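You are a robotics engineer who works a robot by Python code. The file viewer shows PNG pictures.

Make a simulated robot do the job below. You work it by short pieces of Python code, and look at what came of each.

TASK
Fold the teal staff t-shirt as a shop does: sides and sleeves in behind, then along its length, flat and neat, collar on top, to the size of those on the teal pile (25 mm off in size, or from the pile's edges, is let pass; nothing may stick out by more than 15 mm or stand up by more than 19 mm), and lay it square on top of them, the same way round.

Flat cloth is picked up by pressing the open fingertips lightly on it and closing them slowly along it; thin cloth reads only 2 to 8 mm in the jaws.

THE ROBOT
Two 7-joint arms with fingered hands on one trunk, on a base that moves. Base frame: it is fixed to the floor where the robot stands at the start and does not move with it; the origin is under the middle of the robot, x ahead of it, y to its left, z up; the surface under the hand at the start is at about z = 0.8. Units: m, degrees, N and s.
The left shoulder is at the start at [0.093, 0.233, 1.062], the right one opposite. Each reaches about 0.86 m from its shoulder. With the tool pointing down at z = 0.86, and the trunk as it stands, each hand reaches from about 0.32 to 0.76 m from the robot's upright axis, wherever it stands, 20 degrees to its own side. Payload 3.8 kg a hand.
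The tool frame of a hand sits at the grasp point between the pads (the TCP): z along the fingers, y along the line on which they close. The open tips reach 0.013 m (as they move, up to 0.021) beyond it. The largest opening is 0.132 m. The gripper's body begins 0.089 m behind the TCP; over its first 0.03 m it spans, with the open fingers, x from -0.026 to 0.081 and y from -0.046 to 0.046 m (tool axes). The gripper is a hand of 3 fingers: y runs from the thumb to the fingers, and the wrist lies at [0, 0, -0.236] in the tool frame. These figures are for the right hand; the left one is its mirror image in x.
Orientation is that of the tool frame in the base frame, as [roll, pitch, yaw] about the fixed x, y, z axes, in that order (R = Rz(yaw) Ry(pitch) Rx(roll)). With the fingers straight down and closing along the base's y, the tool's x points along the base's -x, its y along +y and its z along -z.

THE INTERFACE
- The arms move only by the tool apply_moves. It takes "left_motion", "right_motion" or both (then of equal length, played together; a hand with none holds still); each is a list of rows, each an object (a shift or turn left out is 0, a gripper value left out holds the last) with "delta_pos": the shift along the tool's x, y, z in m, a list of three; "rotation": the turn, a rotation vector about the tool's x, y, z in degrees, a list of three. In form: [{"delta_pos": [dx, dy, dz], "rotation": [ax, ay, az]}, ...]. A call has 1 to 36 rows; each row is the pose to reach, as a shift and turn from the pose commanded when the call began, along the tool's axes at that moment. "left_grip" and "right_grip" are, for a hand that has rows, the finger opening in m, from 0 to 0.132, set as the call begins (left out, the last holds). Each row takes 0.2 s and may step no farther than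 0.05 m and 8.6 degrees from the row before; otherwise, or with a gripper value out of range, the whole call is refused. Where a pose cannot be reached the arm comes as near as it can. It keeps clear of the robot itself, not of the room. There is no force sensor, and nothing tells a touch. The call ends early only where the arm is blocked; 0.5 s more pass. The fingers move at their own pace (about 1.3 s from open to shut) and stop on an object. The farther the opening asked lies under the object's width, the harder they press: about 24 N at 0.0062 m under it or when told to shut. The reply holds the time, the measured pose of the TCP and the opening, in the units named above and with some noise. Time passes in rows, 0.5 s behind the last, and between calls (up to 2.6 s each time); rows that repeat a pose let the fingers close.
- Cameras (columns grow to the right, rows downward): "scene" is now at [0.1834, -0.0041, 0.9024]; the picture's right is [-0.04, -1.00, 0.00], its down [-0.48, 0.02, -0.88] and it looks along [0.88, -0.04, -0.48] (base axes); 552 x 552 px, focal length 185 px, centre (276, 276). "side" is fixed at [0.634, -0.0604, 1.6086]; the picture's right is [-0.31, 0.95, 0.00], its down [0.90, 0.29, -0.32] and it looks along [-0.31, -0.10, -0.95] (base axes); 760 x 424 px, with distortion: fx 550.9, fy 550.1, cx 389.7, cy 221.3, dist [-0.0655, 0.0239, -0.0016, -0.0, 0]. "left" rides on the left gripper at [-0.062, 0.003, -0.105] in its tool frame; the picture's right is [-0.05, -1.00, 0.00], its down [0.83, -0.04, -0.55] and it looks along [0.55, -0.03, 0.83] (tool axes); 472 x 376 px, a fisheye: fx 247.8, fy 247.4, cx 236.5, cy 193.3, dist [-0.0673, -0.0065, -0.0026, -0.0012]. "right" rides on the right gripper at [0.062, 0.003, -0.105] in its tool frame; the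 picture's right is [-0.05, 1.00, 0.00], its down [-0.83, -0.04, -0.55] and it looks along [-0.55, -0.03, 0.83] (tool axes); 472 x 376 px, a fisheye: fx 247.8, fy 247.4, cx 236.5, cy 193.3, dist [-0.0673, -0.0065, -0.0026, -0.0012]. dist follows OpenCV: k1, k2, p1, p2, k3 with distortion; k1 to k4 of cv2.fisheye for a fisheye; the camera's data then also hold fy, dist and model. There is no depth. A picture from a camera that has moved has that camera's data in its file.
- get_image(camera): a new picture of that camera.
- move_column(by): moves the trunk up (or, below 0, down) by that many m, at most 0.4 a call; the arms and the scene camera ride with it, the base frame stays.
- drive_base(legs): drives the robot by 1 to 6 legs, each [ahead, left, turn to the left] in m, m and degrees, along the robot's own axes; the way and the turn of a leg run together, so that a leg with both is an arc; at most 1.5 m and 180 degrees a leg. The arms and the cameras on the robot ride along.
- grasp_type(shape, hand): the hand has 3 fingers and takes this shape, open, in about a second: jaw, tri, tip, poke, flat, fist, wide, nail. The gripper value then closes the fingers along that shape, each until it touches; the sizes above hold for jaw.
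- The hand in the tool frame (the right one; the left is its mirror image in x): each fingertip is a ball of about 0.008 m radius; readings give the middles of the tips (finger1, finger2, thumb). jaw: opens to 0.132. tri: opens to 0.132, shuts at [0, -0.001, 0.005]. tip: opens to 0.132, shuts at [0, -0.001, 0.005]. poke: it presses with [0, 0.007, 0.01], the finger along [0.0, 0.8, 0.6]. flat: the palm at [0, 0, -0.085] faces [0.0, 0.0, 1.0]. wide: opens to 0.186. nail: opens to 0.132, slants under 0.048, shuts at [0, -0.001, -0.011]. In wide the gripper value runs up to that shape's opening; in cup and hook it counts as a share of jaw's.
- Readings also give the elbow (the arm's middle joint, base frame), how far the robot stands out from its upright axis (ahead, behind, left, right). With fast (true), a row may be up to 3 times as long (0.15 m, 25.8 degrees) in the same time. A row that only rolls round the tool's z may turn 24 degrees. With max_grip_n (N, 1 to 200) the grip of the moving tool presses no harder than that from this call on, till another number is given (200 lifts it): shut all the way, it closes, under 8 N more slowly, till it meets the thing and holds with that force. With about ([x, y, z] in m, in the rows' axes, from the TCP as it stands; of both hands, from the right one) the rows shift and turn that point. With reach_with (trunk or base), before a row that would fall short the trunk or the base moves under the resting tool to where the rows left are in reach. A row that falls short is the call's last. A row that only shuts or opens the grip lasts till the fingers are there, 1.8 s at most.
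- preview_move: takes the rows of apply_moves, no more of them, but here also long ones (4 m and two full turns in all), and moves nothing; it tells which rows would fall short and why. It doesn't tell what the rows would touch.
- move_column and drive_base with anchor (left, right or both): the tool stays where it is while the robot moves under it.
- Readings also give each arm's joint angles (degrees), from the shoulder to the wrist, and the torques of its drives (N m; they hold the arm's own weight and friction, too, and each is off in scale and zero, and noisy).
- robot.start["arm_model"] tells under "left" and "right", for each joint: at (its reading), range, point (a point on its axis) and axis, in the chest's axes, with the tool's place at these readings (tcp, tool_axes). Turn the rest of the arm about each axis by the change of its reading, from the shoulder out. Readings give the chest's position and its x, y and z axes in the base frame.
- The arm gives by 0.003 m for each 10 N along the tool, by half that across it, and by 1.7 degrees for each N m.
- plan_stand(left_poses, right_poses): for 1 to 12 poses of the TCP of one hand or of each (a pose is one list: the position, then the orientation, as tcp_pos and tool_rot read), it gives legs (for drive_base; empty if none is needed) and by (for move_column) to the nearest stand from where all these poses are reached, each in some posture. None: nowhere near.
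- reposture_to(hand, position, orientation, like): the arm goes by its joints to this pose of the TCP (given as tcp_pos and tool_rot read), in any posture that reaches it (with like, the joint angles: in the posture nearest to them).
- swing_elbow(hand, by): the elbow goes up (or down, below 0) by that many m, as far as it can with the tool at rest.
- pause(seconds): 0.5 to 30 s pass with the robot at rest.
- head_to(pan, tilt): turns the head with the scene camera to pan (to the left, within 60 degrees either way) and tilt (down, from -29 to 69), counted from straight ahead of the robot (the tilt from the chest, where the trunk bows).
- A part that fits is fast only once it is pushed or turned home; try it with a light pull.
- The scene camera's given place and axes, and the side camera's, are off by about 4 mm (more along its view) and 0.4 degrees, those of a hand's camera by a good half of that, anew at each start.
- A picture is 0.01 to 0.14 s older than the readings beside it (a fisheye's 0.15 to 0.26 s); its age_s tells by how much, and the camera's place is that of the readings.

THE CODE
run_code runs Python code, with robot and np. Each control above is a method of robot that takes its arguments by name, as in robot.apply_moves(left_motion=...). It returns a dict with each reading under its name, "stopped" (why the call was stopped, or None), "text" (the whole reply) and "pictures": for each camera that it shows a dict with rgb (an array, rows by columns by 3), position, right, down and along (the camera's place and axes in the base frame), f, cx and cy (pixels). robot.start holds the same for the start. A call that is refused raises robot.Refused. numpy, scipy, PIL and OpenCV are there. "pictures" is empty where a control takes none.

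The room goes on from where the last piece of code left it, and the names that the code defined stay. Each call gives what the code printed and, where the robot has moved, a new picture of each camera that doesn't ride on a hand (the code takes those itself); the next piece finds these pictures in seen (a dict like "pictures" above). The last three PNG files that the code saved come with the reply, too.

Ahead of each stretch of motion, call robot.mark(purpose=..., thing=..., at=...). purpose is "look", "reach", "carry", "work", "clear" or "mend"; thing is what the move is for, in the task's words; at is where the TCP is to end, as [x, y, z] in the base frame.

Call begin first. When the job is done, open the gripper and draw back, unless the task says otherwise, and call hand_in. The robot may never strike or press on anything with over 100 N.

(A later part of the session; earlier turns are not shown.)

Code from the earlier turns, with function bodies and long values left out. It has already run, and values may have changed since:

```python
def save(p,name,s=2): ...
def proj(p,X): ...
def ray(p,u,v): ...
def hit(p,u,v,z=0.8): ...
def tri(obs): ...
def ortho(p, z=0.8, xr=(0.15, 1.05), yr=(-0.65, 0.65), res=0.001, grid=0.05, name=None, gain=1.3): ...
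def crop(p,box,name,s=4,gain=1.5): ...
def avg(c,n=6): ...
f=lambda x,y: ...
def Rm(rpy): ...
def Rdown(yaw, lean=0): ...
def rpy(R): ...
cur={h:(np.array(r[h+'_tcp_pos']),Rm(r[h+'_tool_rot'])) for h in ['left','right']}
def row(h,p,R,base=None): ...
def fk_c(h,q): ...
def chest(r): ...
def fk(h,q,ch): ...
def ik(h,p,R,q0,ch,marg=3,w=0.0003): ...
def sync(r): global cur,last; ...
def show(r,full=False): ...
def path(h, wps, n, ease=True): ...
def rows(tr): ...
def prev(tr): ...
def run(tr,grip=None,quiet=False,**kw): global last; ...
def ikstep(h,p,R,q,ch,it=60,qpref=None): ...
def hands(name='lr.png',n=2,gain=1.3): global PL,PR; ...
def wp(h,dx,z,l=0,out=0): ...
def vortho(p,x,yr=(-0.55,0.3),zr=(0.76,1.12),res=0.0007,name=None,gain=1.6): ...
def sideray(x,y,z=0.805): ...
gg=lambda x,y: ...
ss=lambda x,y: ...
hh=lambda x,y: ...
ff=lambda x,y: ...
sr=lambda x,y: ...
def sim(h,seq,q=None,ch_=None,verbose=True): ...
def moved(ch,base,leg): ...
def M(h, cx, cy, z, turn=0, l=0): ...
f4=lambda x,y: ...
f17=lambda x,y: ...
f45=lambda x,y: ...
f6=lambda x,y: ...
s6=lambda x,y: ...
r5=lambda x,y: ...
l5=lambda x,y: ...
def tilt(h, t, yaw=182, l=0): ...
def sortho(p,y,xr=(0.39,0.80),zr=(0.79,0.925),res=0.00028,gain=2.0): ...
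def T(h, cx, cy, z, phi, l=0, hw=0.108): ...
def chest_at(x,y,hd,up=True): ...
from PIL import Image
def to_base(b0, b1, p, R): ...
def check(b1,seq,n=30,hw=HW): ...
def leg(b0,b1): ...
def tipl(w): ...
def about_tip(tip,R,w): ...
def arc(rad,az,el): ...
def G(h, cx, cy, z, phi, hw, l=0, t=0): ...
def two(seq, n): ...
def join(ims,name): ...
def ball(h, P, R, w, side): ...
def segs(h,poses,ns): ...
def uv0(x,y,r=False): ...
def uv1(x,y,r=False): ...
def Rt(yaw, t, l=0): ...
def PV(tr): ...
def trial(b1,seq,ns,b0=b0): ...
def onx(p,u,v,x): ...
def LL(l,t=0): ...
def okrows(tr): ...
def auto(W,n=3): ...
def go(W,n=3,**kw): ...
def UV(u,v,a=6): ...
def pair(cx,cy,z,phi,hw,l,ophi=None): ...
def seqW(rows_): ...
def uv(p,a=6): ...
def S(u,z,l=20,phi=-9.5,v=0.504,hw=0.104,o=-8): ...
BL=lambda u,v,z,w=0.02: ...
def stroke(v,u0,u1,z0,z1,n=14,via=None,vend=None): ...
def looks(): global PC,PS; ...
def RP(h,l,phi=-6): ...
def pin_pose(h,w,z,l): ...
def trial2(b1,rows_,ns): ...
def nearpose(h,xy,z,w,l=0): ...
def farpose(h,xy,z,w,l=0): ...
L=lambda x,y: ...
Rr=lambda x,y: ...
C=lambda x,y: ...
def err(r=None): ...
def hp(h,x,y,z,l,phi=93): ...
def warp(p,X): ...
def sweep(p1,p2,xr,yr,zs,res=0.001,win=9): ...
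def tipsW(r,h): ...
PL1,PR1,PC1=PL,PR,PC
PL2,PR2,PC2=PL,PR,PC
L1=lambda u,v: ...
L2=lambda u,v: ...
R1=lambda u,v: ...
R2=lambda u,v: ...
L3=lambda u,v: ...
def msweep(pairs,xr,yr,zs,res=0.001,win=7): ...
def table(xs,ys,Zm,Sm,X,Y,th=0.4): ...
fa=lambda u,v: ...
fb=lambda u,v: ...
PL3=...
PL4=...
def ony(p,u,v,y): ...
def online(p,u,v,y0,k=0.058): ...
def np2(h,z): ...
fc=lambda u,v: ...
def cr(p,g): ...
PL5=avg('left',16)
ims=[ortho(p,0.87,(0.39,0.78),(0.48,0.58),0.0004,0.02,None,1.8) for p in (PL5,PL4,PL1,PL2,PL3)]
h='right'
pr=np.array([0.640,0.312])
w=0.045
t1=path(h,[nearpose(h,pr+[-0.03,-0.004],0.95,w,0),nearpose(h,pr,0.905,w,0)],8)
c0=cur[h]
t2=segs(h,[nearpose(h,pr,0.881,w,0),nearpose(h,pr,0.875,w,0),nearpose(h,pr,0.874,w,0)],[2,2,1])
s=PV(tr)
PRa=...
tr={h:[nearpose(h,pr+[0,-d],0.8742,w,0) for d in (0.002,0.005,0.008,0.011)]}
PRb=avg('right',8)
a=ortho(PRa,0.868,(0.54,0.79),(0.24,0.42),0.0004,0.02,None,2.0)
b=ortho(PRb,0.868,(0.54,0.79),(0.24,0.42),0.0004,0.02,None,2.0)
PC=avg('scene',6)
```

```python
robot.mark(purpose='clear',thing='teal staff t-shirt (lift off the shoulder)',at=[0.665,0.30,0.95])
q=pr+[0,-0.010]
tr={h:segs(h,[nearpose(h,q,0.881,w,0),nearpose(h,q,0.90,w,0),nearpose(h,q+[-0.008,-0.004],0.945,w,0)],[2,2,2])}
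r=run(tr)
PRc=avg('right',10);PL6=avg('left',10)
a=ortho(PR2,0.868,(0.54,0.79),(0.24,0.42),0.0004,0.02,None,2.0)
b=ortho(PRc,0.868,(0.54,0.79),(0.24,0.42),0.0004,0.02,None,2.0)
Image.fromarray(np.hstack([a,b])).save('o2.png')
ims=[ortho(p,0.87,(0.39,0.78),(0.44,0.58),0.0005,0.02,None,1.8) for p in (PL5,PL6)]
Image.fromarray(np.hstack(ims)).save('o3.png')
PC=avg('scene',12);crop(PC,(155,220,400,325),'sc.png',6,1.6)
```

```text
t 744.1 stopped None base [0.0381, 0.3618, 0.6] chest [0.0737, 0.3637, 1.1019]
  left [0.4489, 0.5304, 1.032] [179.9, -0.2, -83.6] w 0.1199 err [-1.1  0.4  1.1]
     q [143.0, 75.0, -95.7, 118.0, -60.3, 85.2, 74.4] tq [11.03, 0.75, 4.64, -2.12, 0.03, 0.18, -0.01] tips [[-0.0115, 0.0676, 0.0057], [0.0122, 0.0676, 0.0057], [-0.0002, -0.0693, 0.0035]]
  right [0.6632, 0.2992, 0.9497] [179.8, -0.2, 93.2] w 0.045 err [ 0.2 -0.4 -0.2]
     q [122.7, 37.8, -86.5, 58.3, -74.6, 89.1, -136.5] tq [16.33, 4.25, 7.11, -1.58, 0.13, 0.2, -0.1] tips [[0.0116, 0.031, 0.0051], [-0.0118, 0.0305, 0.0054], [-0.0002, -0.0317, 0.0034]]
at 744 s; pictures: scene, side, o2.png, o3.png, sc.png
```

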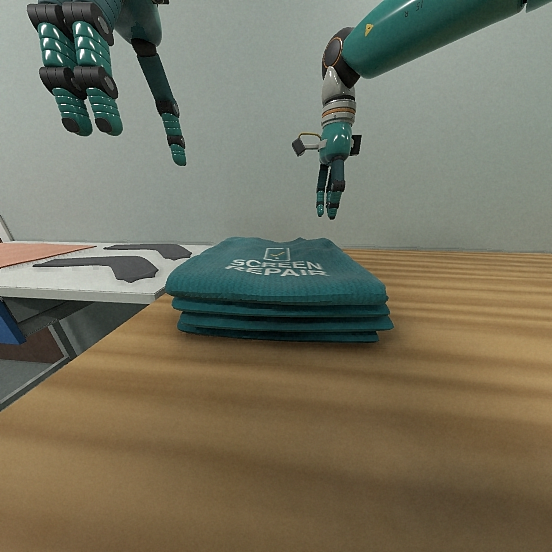

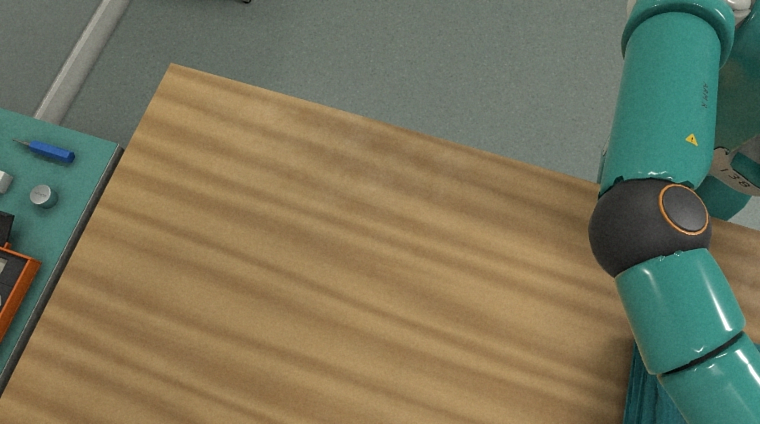

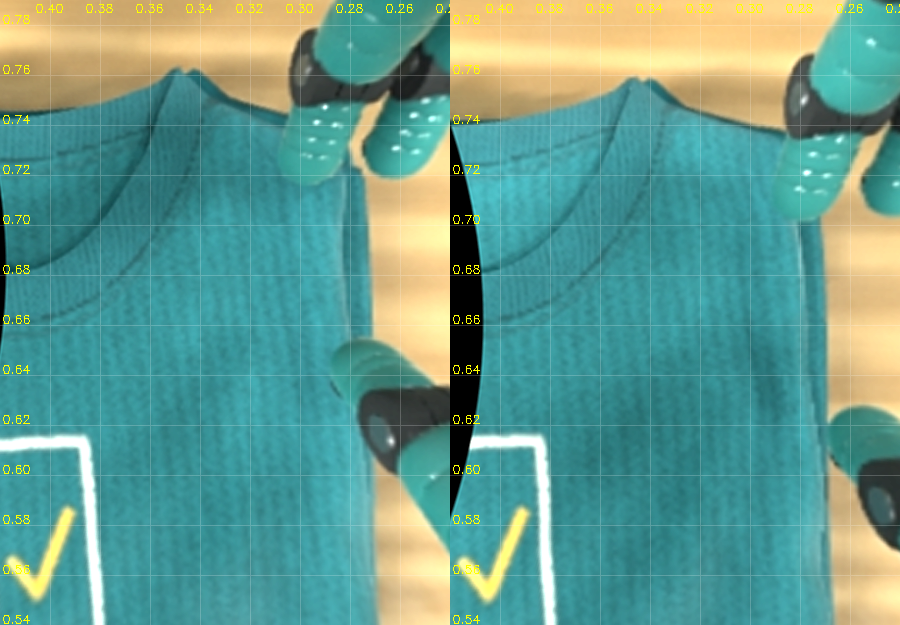

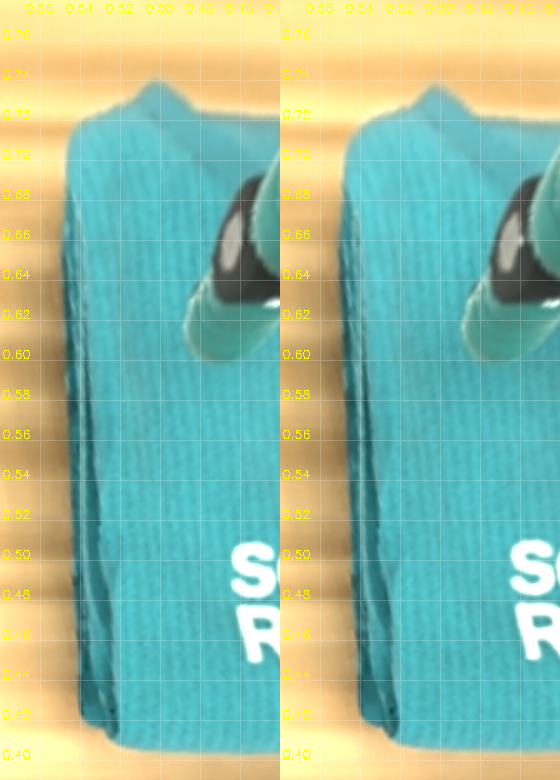

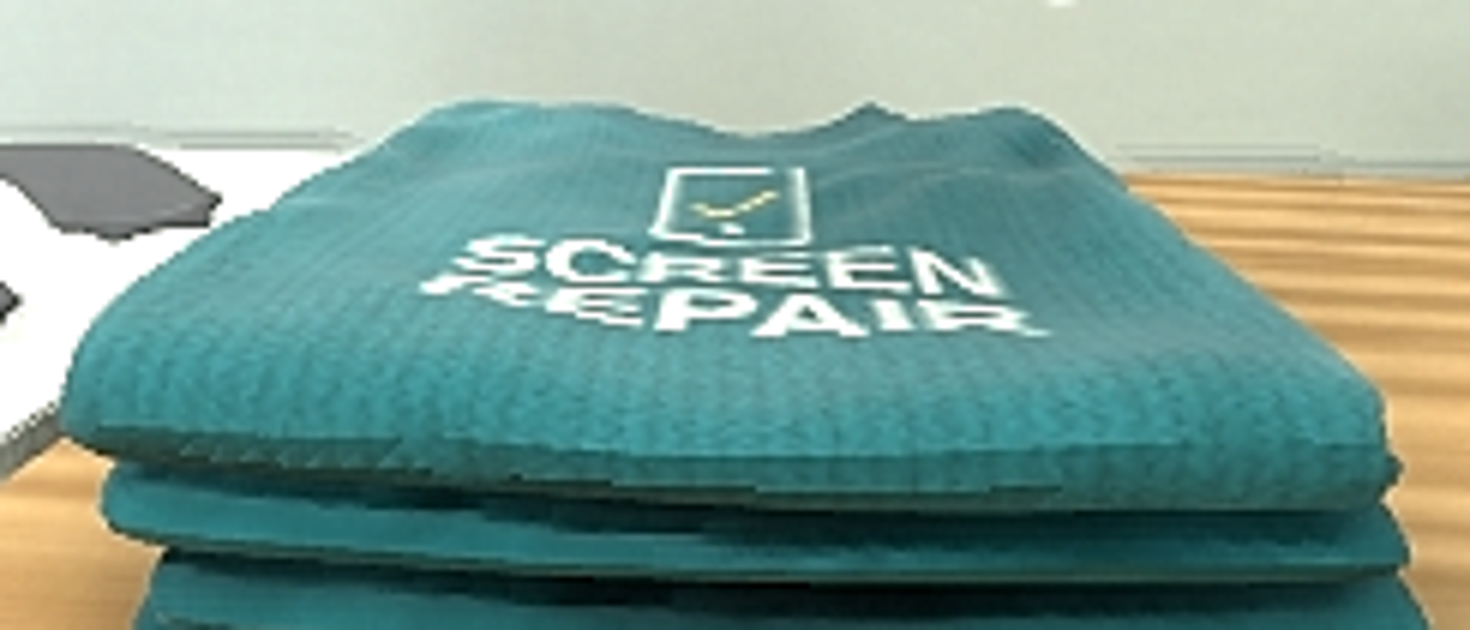

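```python
pr=np.array([0.650,0.310]); w=0.045
robot.mark(purpose='work',thing='teal staff t-shirt (cover the under half on the right)',at=[0.681,0.299,0.879])
tr={h:segs(h,[nearpose(h,pr,0.90,w,0),nearpose(h,pr,0.881,w,0),nearpose(h,pr,0.8745,w,0),nearpose(h,pr,0.8738,w,0),nearpose(h,pr+[0,-0.013],0.8738,w,0)],[2,2,2,1,5])}
print(PV(tr))
r=run(tr)
PRb=avg('right',8)
crop(PRb,(0,60,420,280),'a.png',3.5,2.0)
a=ortho(PRc,0.868,(0.54,0.79),(0.24,0.42),0.0004,0.02,None,2.0)
b=ortho(PRb,0.868,(0.54,0.79),(0.24,0.42),0.0004,0.02,None,2.0)
Image.fromarray(np.hstack([a,b])).save('o2.png')
PC=avg('scene',6);crop(PC,(155,220,400,325),'sc.png',6,1.6)
```

```text
OK
t 747.0 stopped None base [0.0381, 0.3618, 0.6] chest [0.0732, 0.3636, 1.1025]
  left [0.4488, 0.5306, 1.032] [179.9, -0.2, -83.6] w 0.1199 err [-1.2  0.6  1.1]
     q [142.9, 75.0, -95.7, 118.0, -60.4, 85.1, 74.4] tq [10.86, 0.86, 4.88, -1.92, 0.01, 0.15, -0.07] tips [[-0.0115, 0.0676, 0.0057], [0.0122, 0.0676, 0.0057], [-0.0002, -0.0693, 0.0035]]
  right [0.6815, 0.3002, 0.8797] [179.8, -0.3, 93.2] w 0.0456 err [0.5 1.6 1. ]
     q [117.2, 33.1, -89.6, 51.6, -75.9, 82.9, -140.4] tq [14.48, 5.6, 4.33, -1.53, -0.27, 0.64, -0.01] tips [[0.0116, 0.031, 0.0051], [-0.0111, 0.031, 0.0051], [0.0003, -0.0309, 0.0036]]
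at 747 s; pictures: scene, side, a.png, o2.png, sc.png
```

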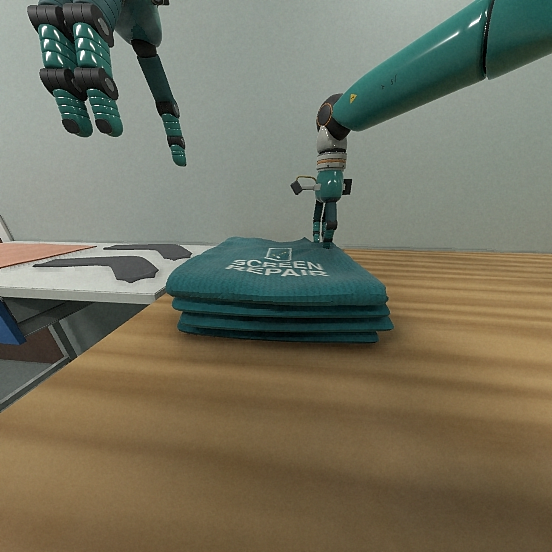

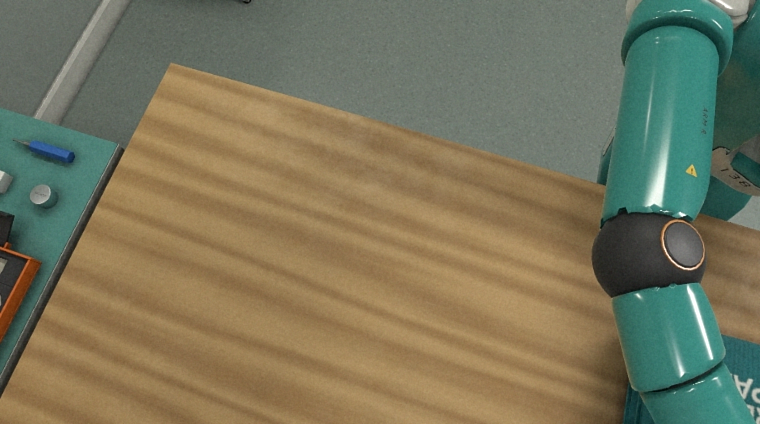

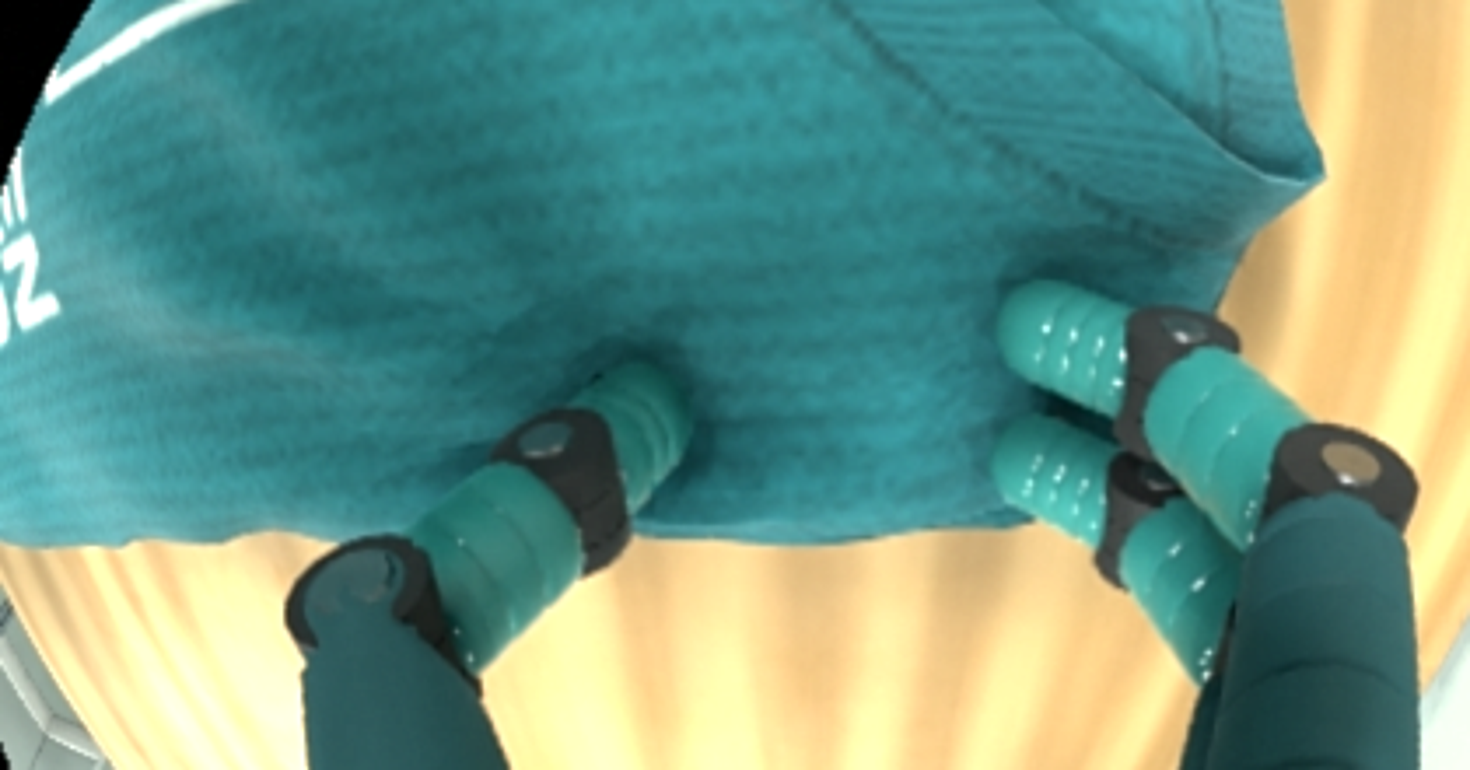

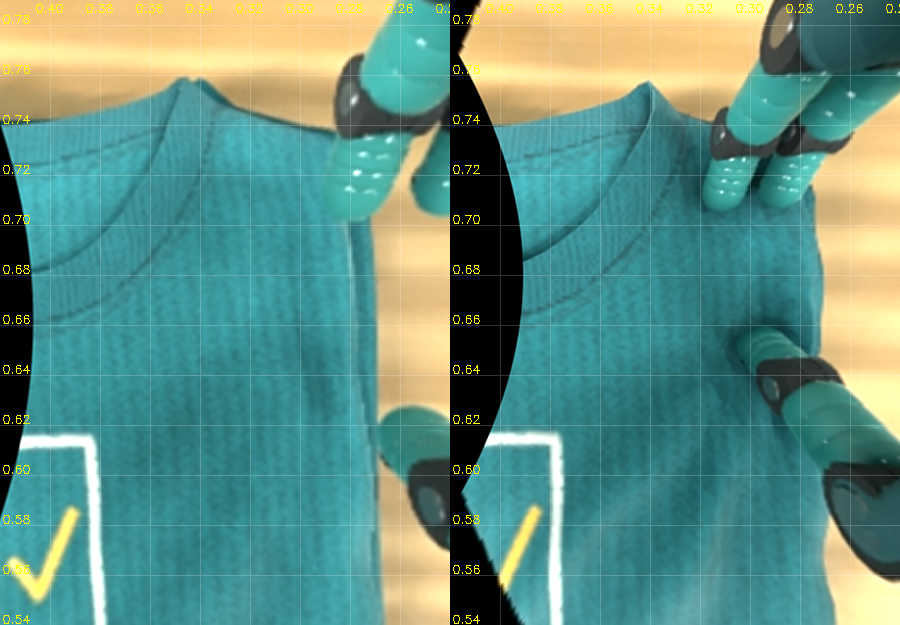

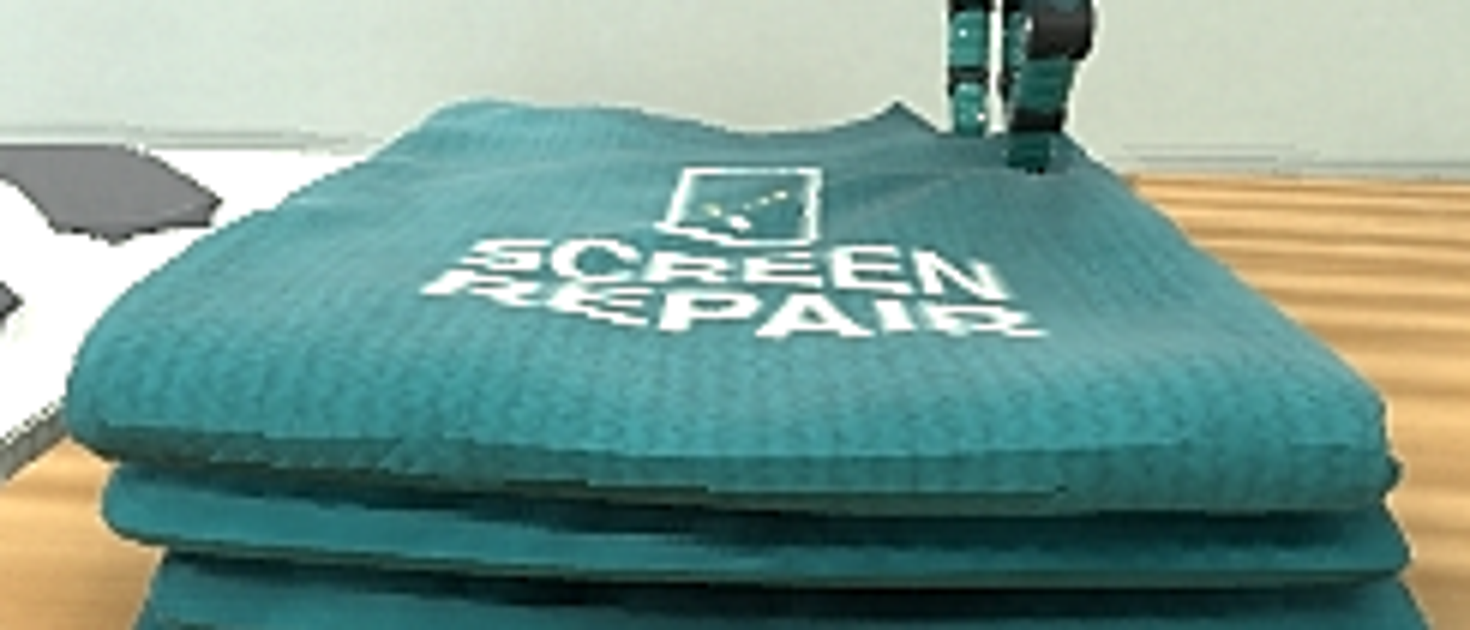

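```python
robot.mark(purpose='clear',thing='teal staff t-shirt (hand clear)',at=[0.45,0.30,1.03])
q=pr+[0,-0.012]
r=run({h:segs(h,[nearpose(h,q,0.881,w,0),nearpose(h,q,0.905,w,0),nearpose(h,q+[-0.005,0],0.945,w,0)],[2,2,1])},quiet=True)
PRc=avg('right',10)
r=go({h:[hp(h,0.60,0.30,0.99,0,93),hp(h,0.45,0.30,1.03,0,93)]},7,grip=0.12)
PR6=avg('right',12);PL6=avg('left',12)
a=ortho(PL6,0.872,(0.38,0.80),(0.22,0.60),0.0005,0.05,None,1.5)
b=ortho(PR6,0.872,(0.38,0.80),(0.22,0.60),0.0005,0.05,None,1.5)
Image.fromarray(np.hstack([a,b])).save('o2.png')
PC=avg('scene',12);crop(PC,(155,220,400,325),'sc.png',6,1.6)
xs,ys,Zm,Sm=msweep([(PR6,PRc)],(0.39,0.78),(0.24,0.56),np.arange(0.855,0.905,0.0005),win=6)
table(xs,ys,Zm,Sm,np.arange(0.74,0.40,-0.02),np.arange(0.42,0.26,-0.01))
```

```text
t 750.5 stopped None base [0.0381, 0.3618, 0.6] chest [0.0733, 0.3636, 1.1034]
  left [0.449, 0.5305, 1.032] [179.9, -0.2, -83.6] w 0.1199 err [-1.   0.5  1.1]
     q [142.7, 75.0, -95.8, 118.0, -60.5, 84.9, 74.4] tq [10.74, 0.41, 4.45, -1.89, -0.02, 0.12, -0.05] tips [[-0.0115, 0.0676, 0.0057], [0.0122, 0.0676, 0.0057], [-0.0002, -0.0693, 0.0035]]
  right [0.4488, 0.3005, 1.0295] [-179.9, -0.1, 93.2] w 0.1193 err [-1.2  0.5  0.4]
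     q [133.8, 58.1, -81.1, 111.7, -63.6, 88.7, -100.4] tq [10.99, 2.31, 7.67, -2.09, 0.12, 0.21, -0.11] tips [[0.0118, 0.0679, 0.0045], [-0.012, 0.0675, 0.0058], [0.0003, -0.0686, 0.0041]]
      420  410  400  390  380  370  360  350  340  330  320  310  300  290  280  270
0.740    .    .  105    .    .   65   65    .    .   62  100   95   84   99   98   97
0.720    .    .   55   56   59   63   65   66   68    .  104    .    .    .    .   69
0.700    .    .   61   61   63   64   66   68   68   55   55    .    .    .    .   97
0.680    .    .   62   63   64   66   67   67   68   69   55    .    .   90   82  100
0.660    .    .    .   65   65   66   68   69   69   55    .    .    .   98   88   88
0.640    .    .   70   69   69   70   70   69   68   68    .    .   85   88   91    .
0.620    .    .   71   71   71   72   71   71   71   71   78   84   84   88    .    .
0.600    .    .   71   71   72   76   76   76   75   74   99   97   97    .    .    .
0.580   78   73   71   71   71   76   76   76   77   80   80    .    .    .   81   87
0.560   79   73   72   72   77   76   76   77   80   80  104   99    .    .   80   76
0.540   84   76   76   75   74   77   79   79   79   77   73    .   99   90    .    .
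0.520   76   75   74   73   74   77   77   77   75   73   72   72    .    .    .  100
0.500   74   75   75   76   76   76   76   75   73   72   72   60   59   57   55  102
0.480    .   76   76   76   75   75   74   73   73   73   73   55   75    .    .    .
0.460    .    .    .   76   75   75   77   78   75   75   76   55   58   67   68    .
0.440    .    .    .    .   76   77   78   79   79   79   78   75   72   65   55   80
0.420    .    .    .    .    .    .   72   72   72   73   72   72   71   58   58   86
at 751 s; pictures: scene, side, o2.png, sc.png
```

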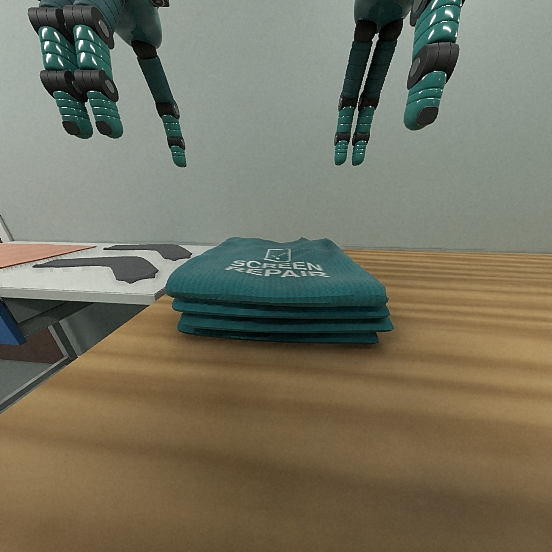

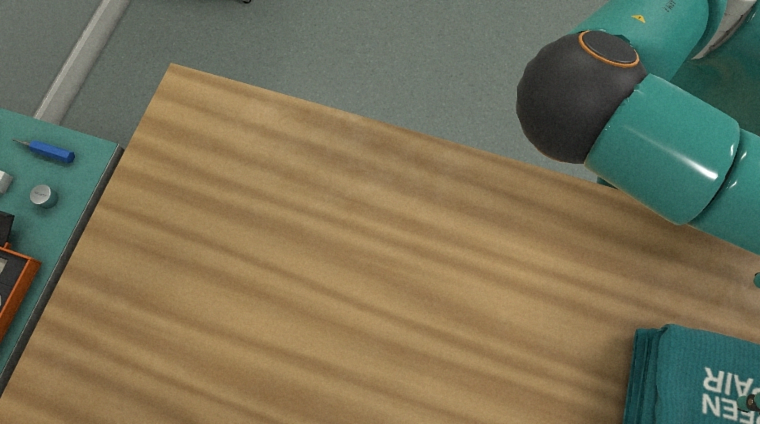

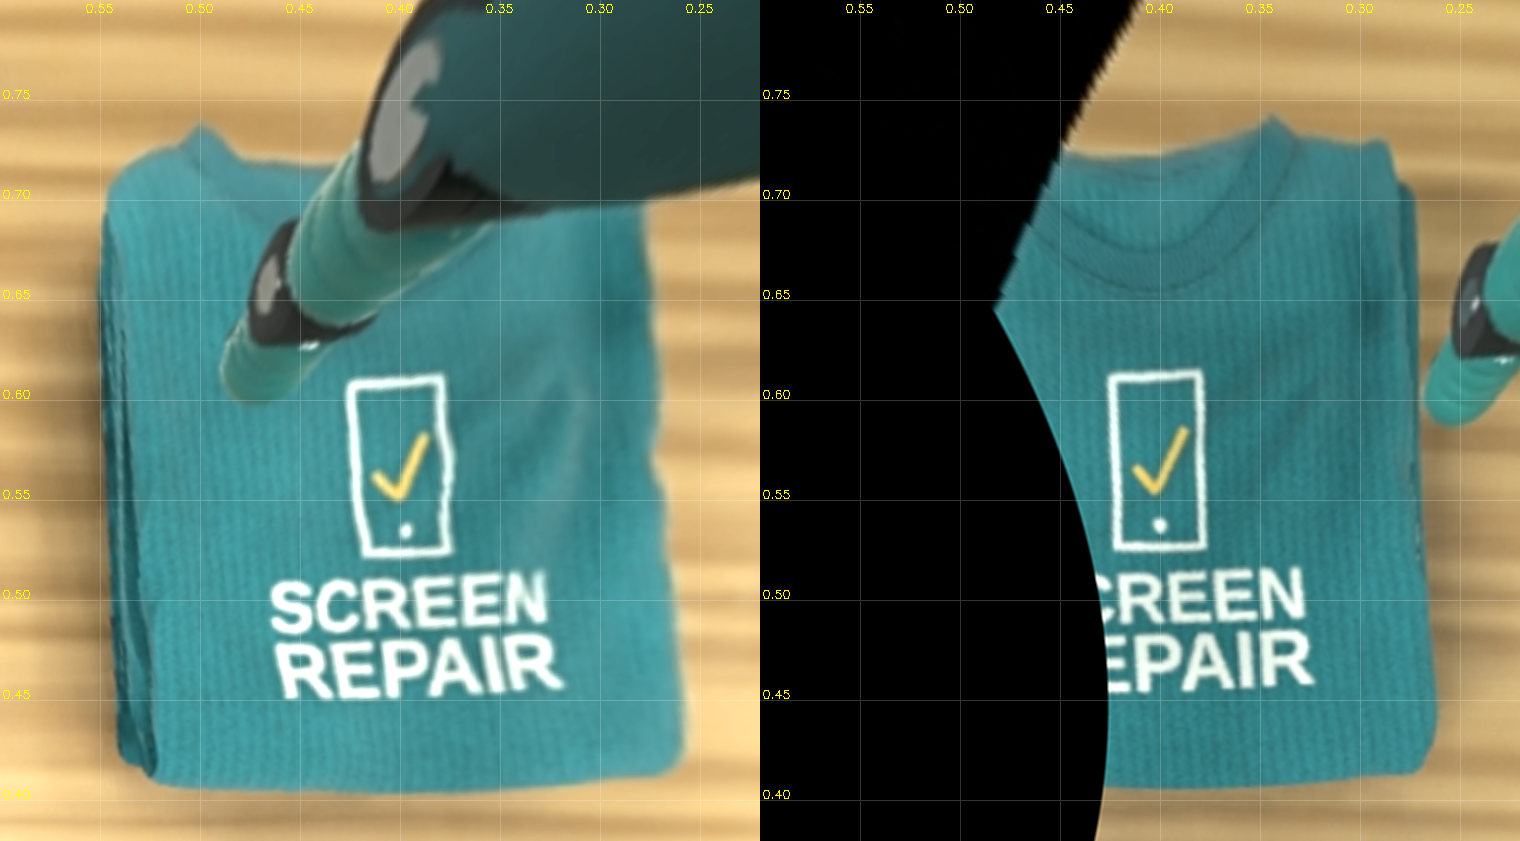

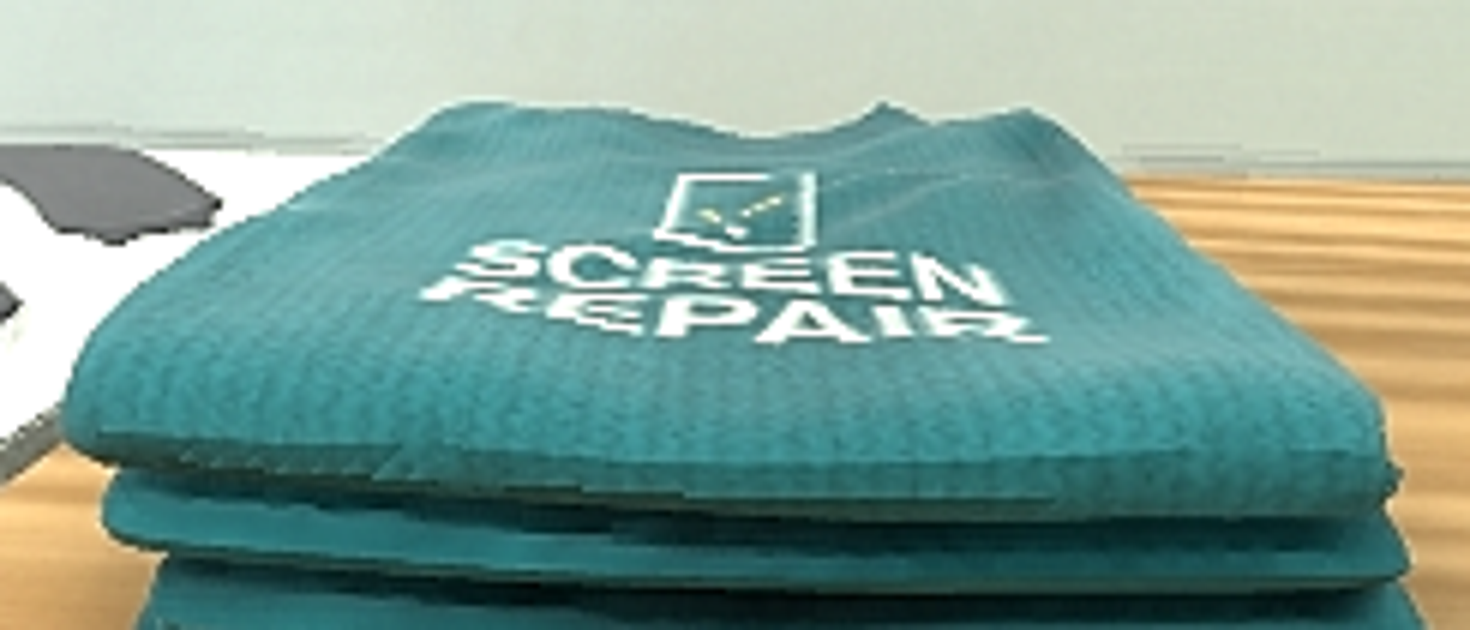

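Request:
hand_in()

```text
Handed in.
```

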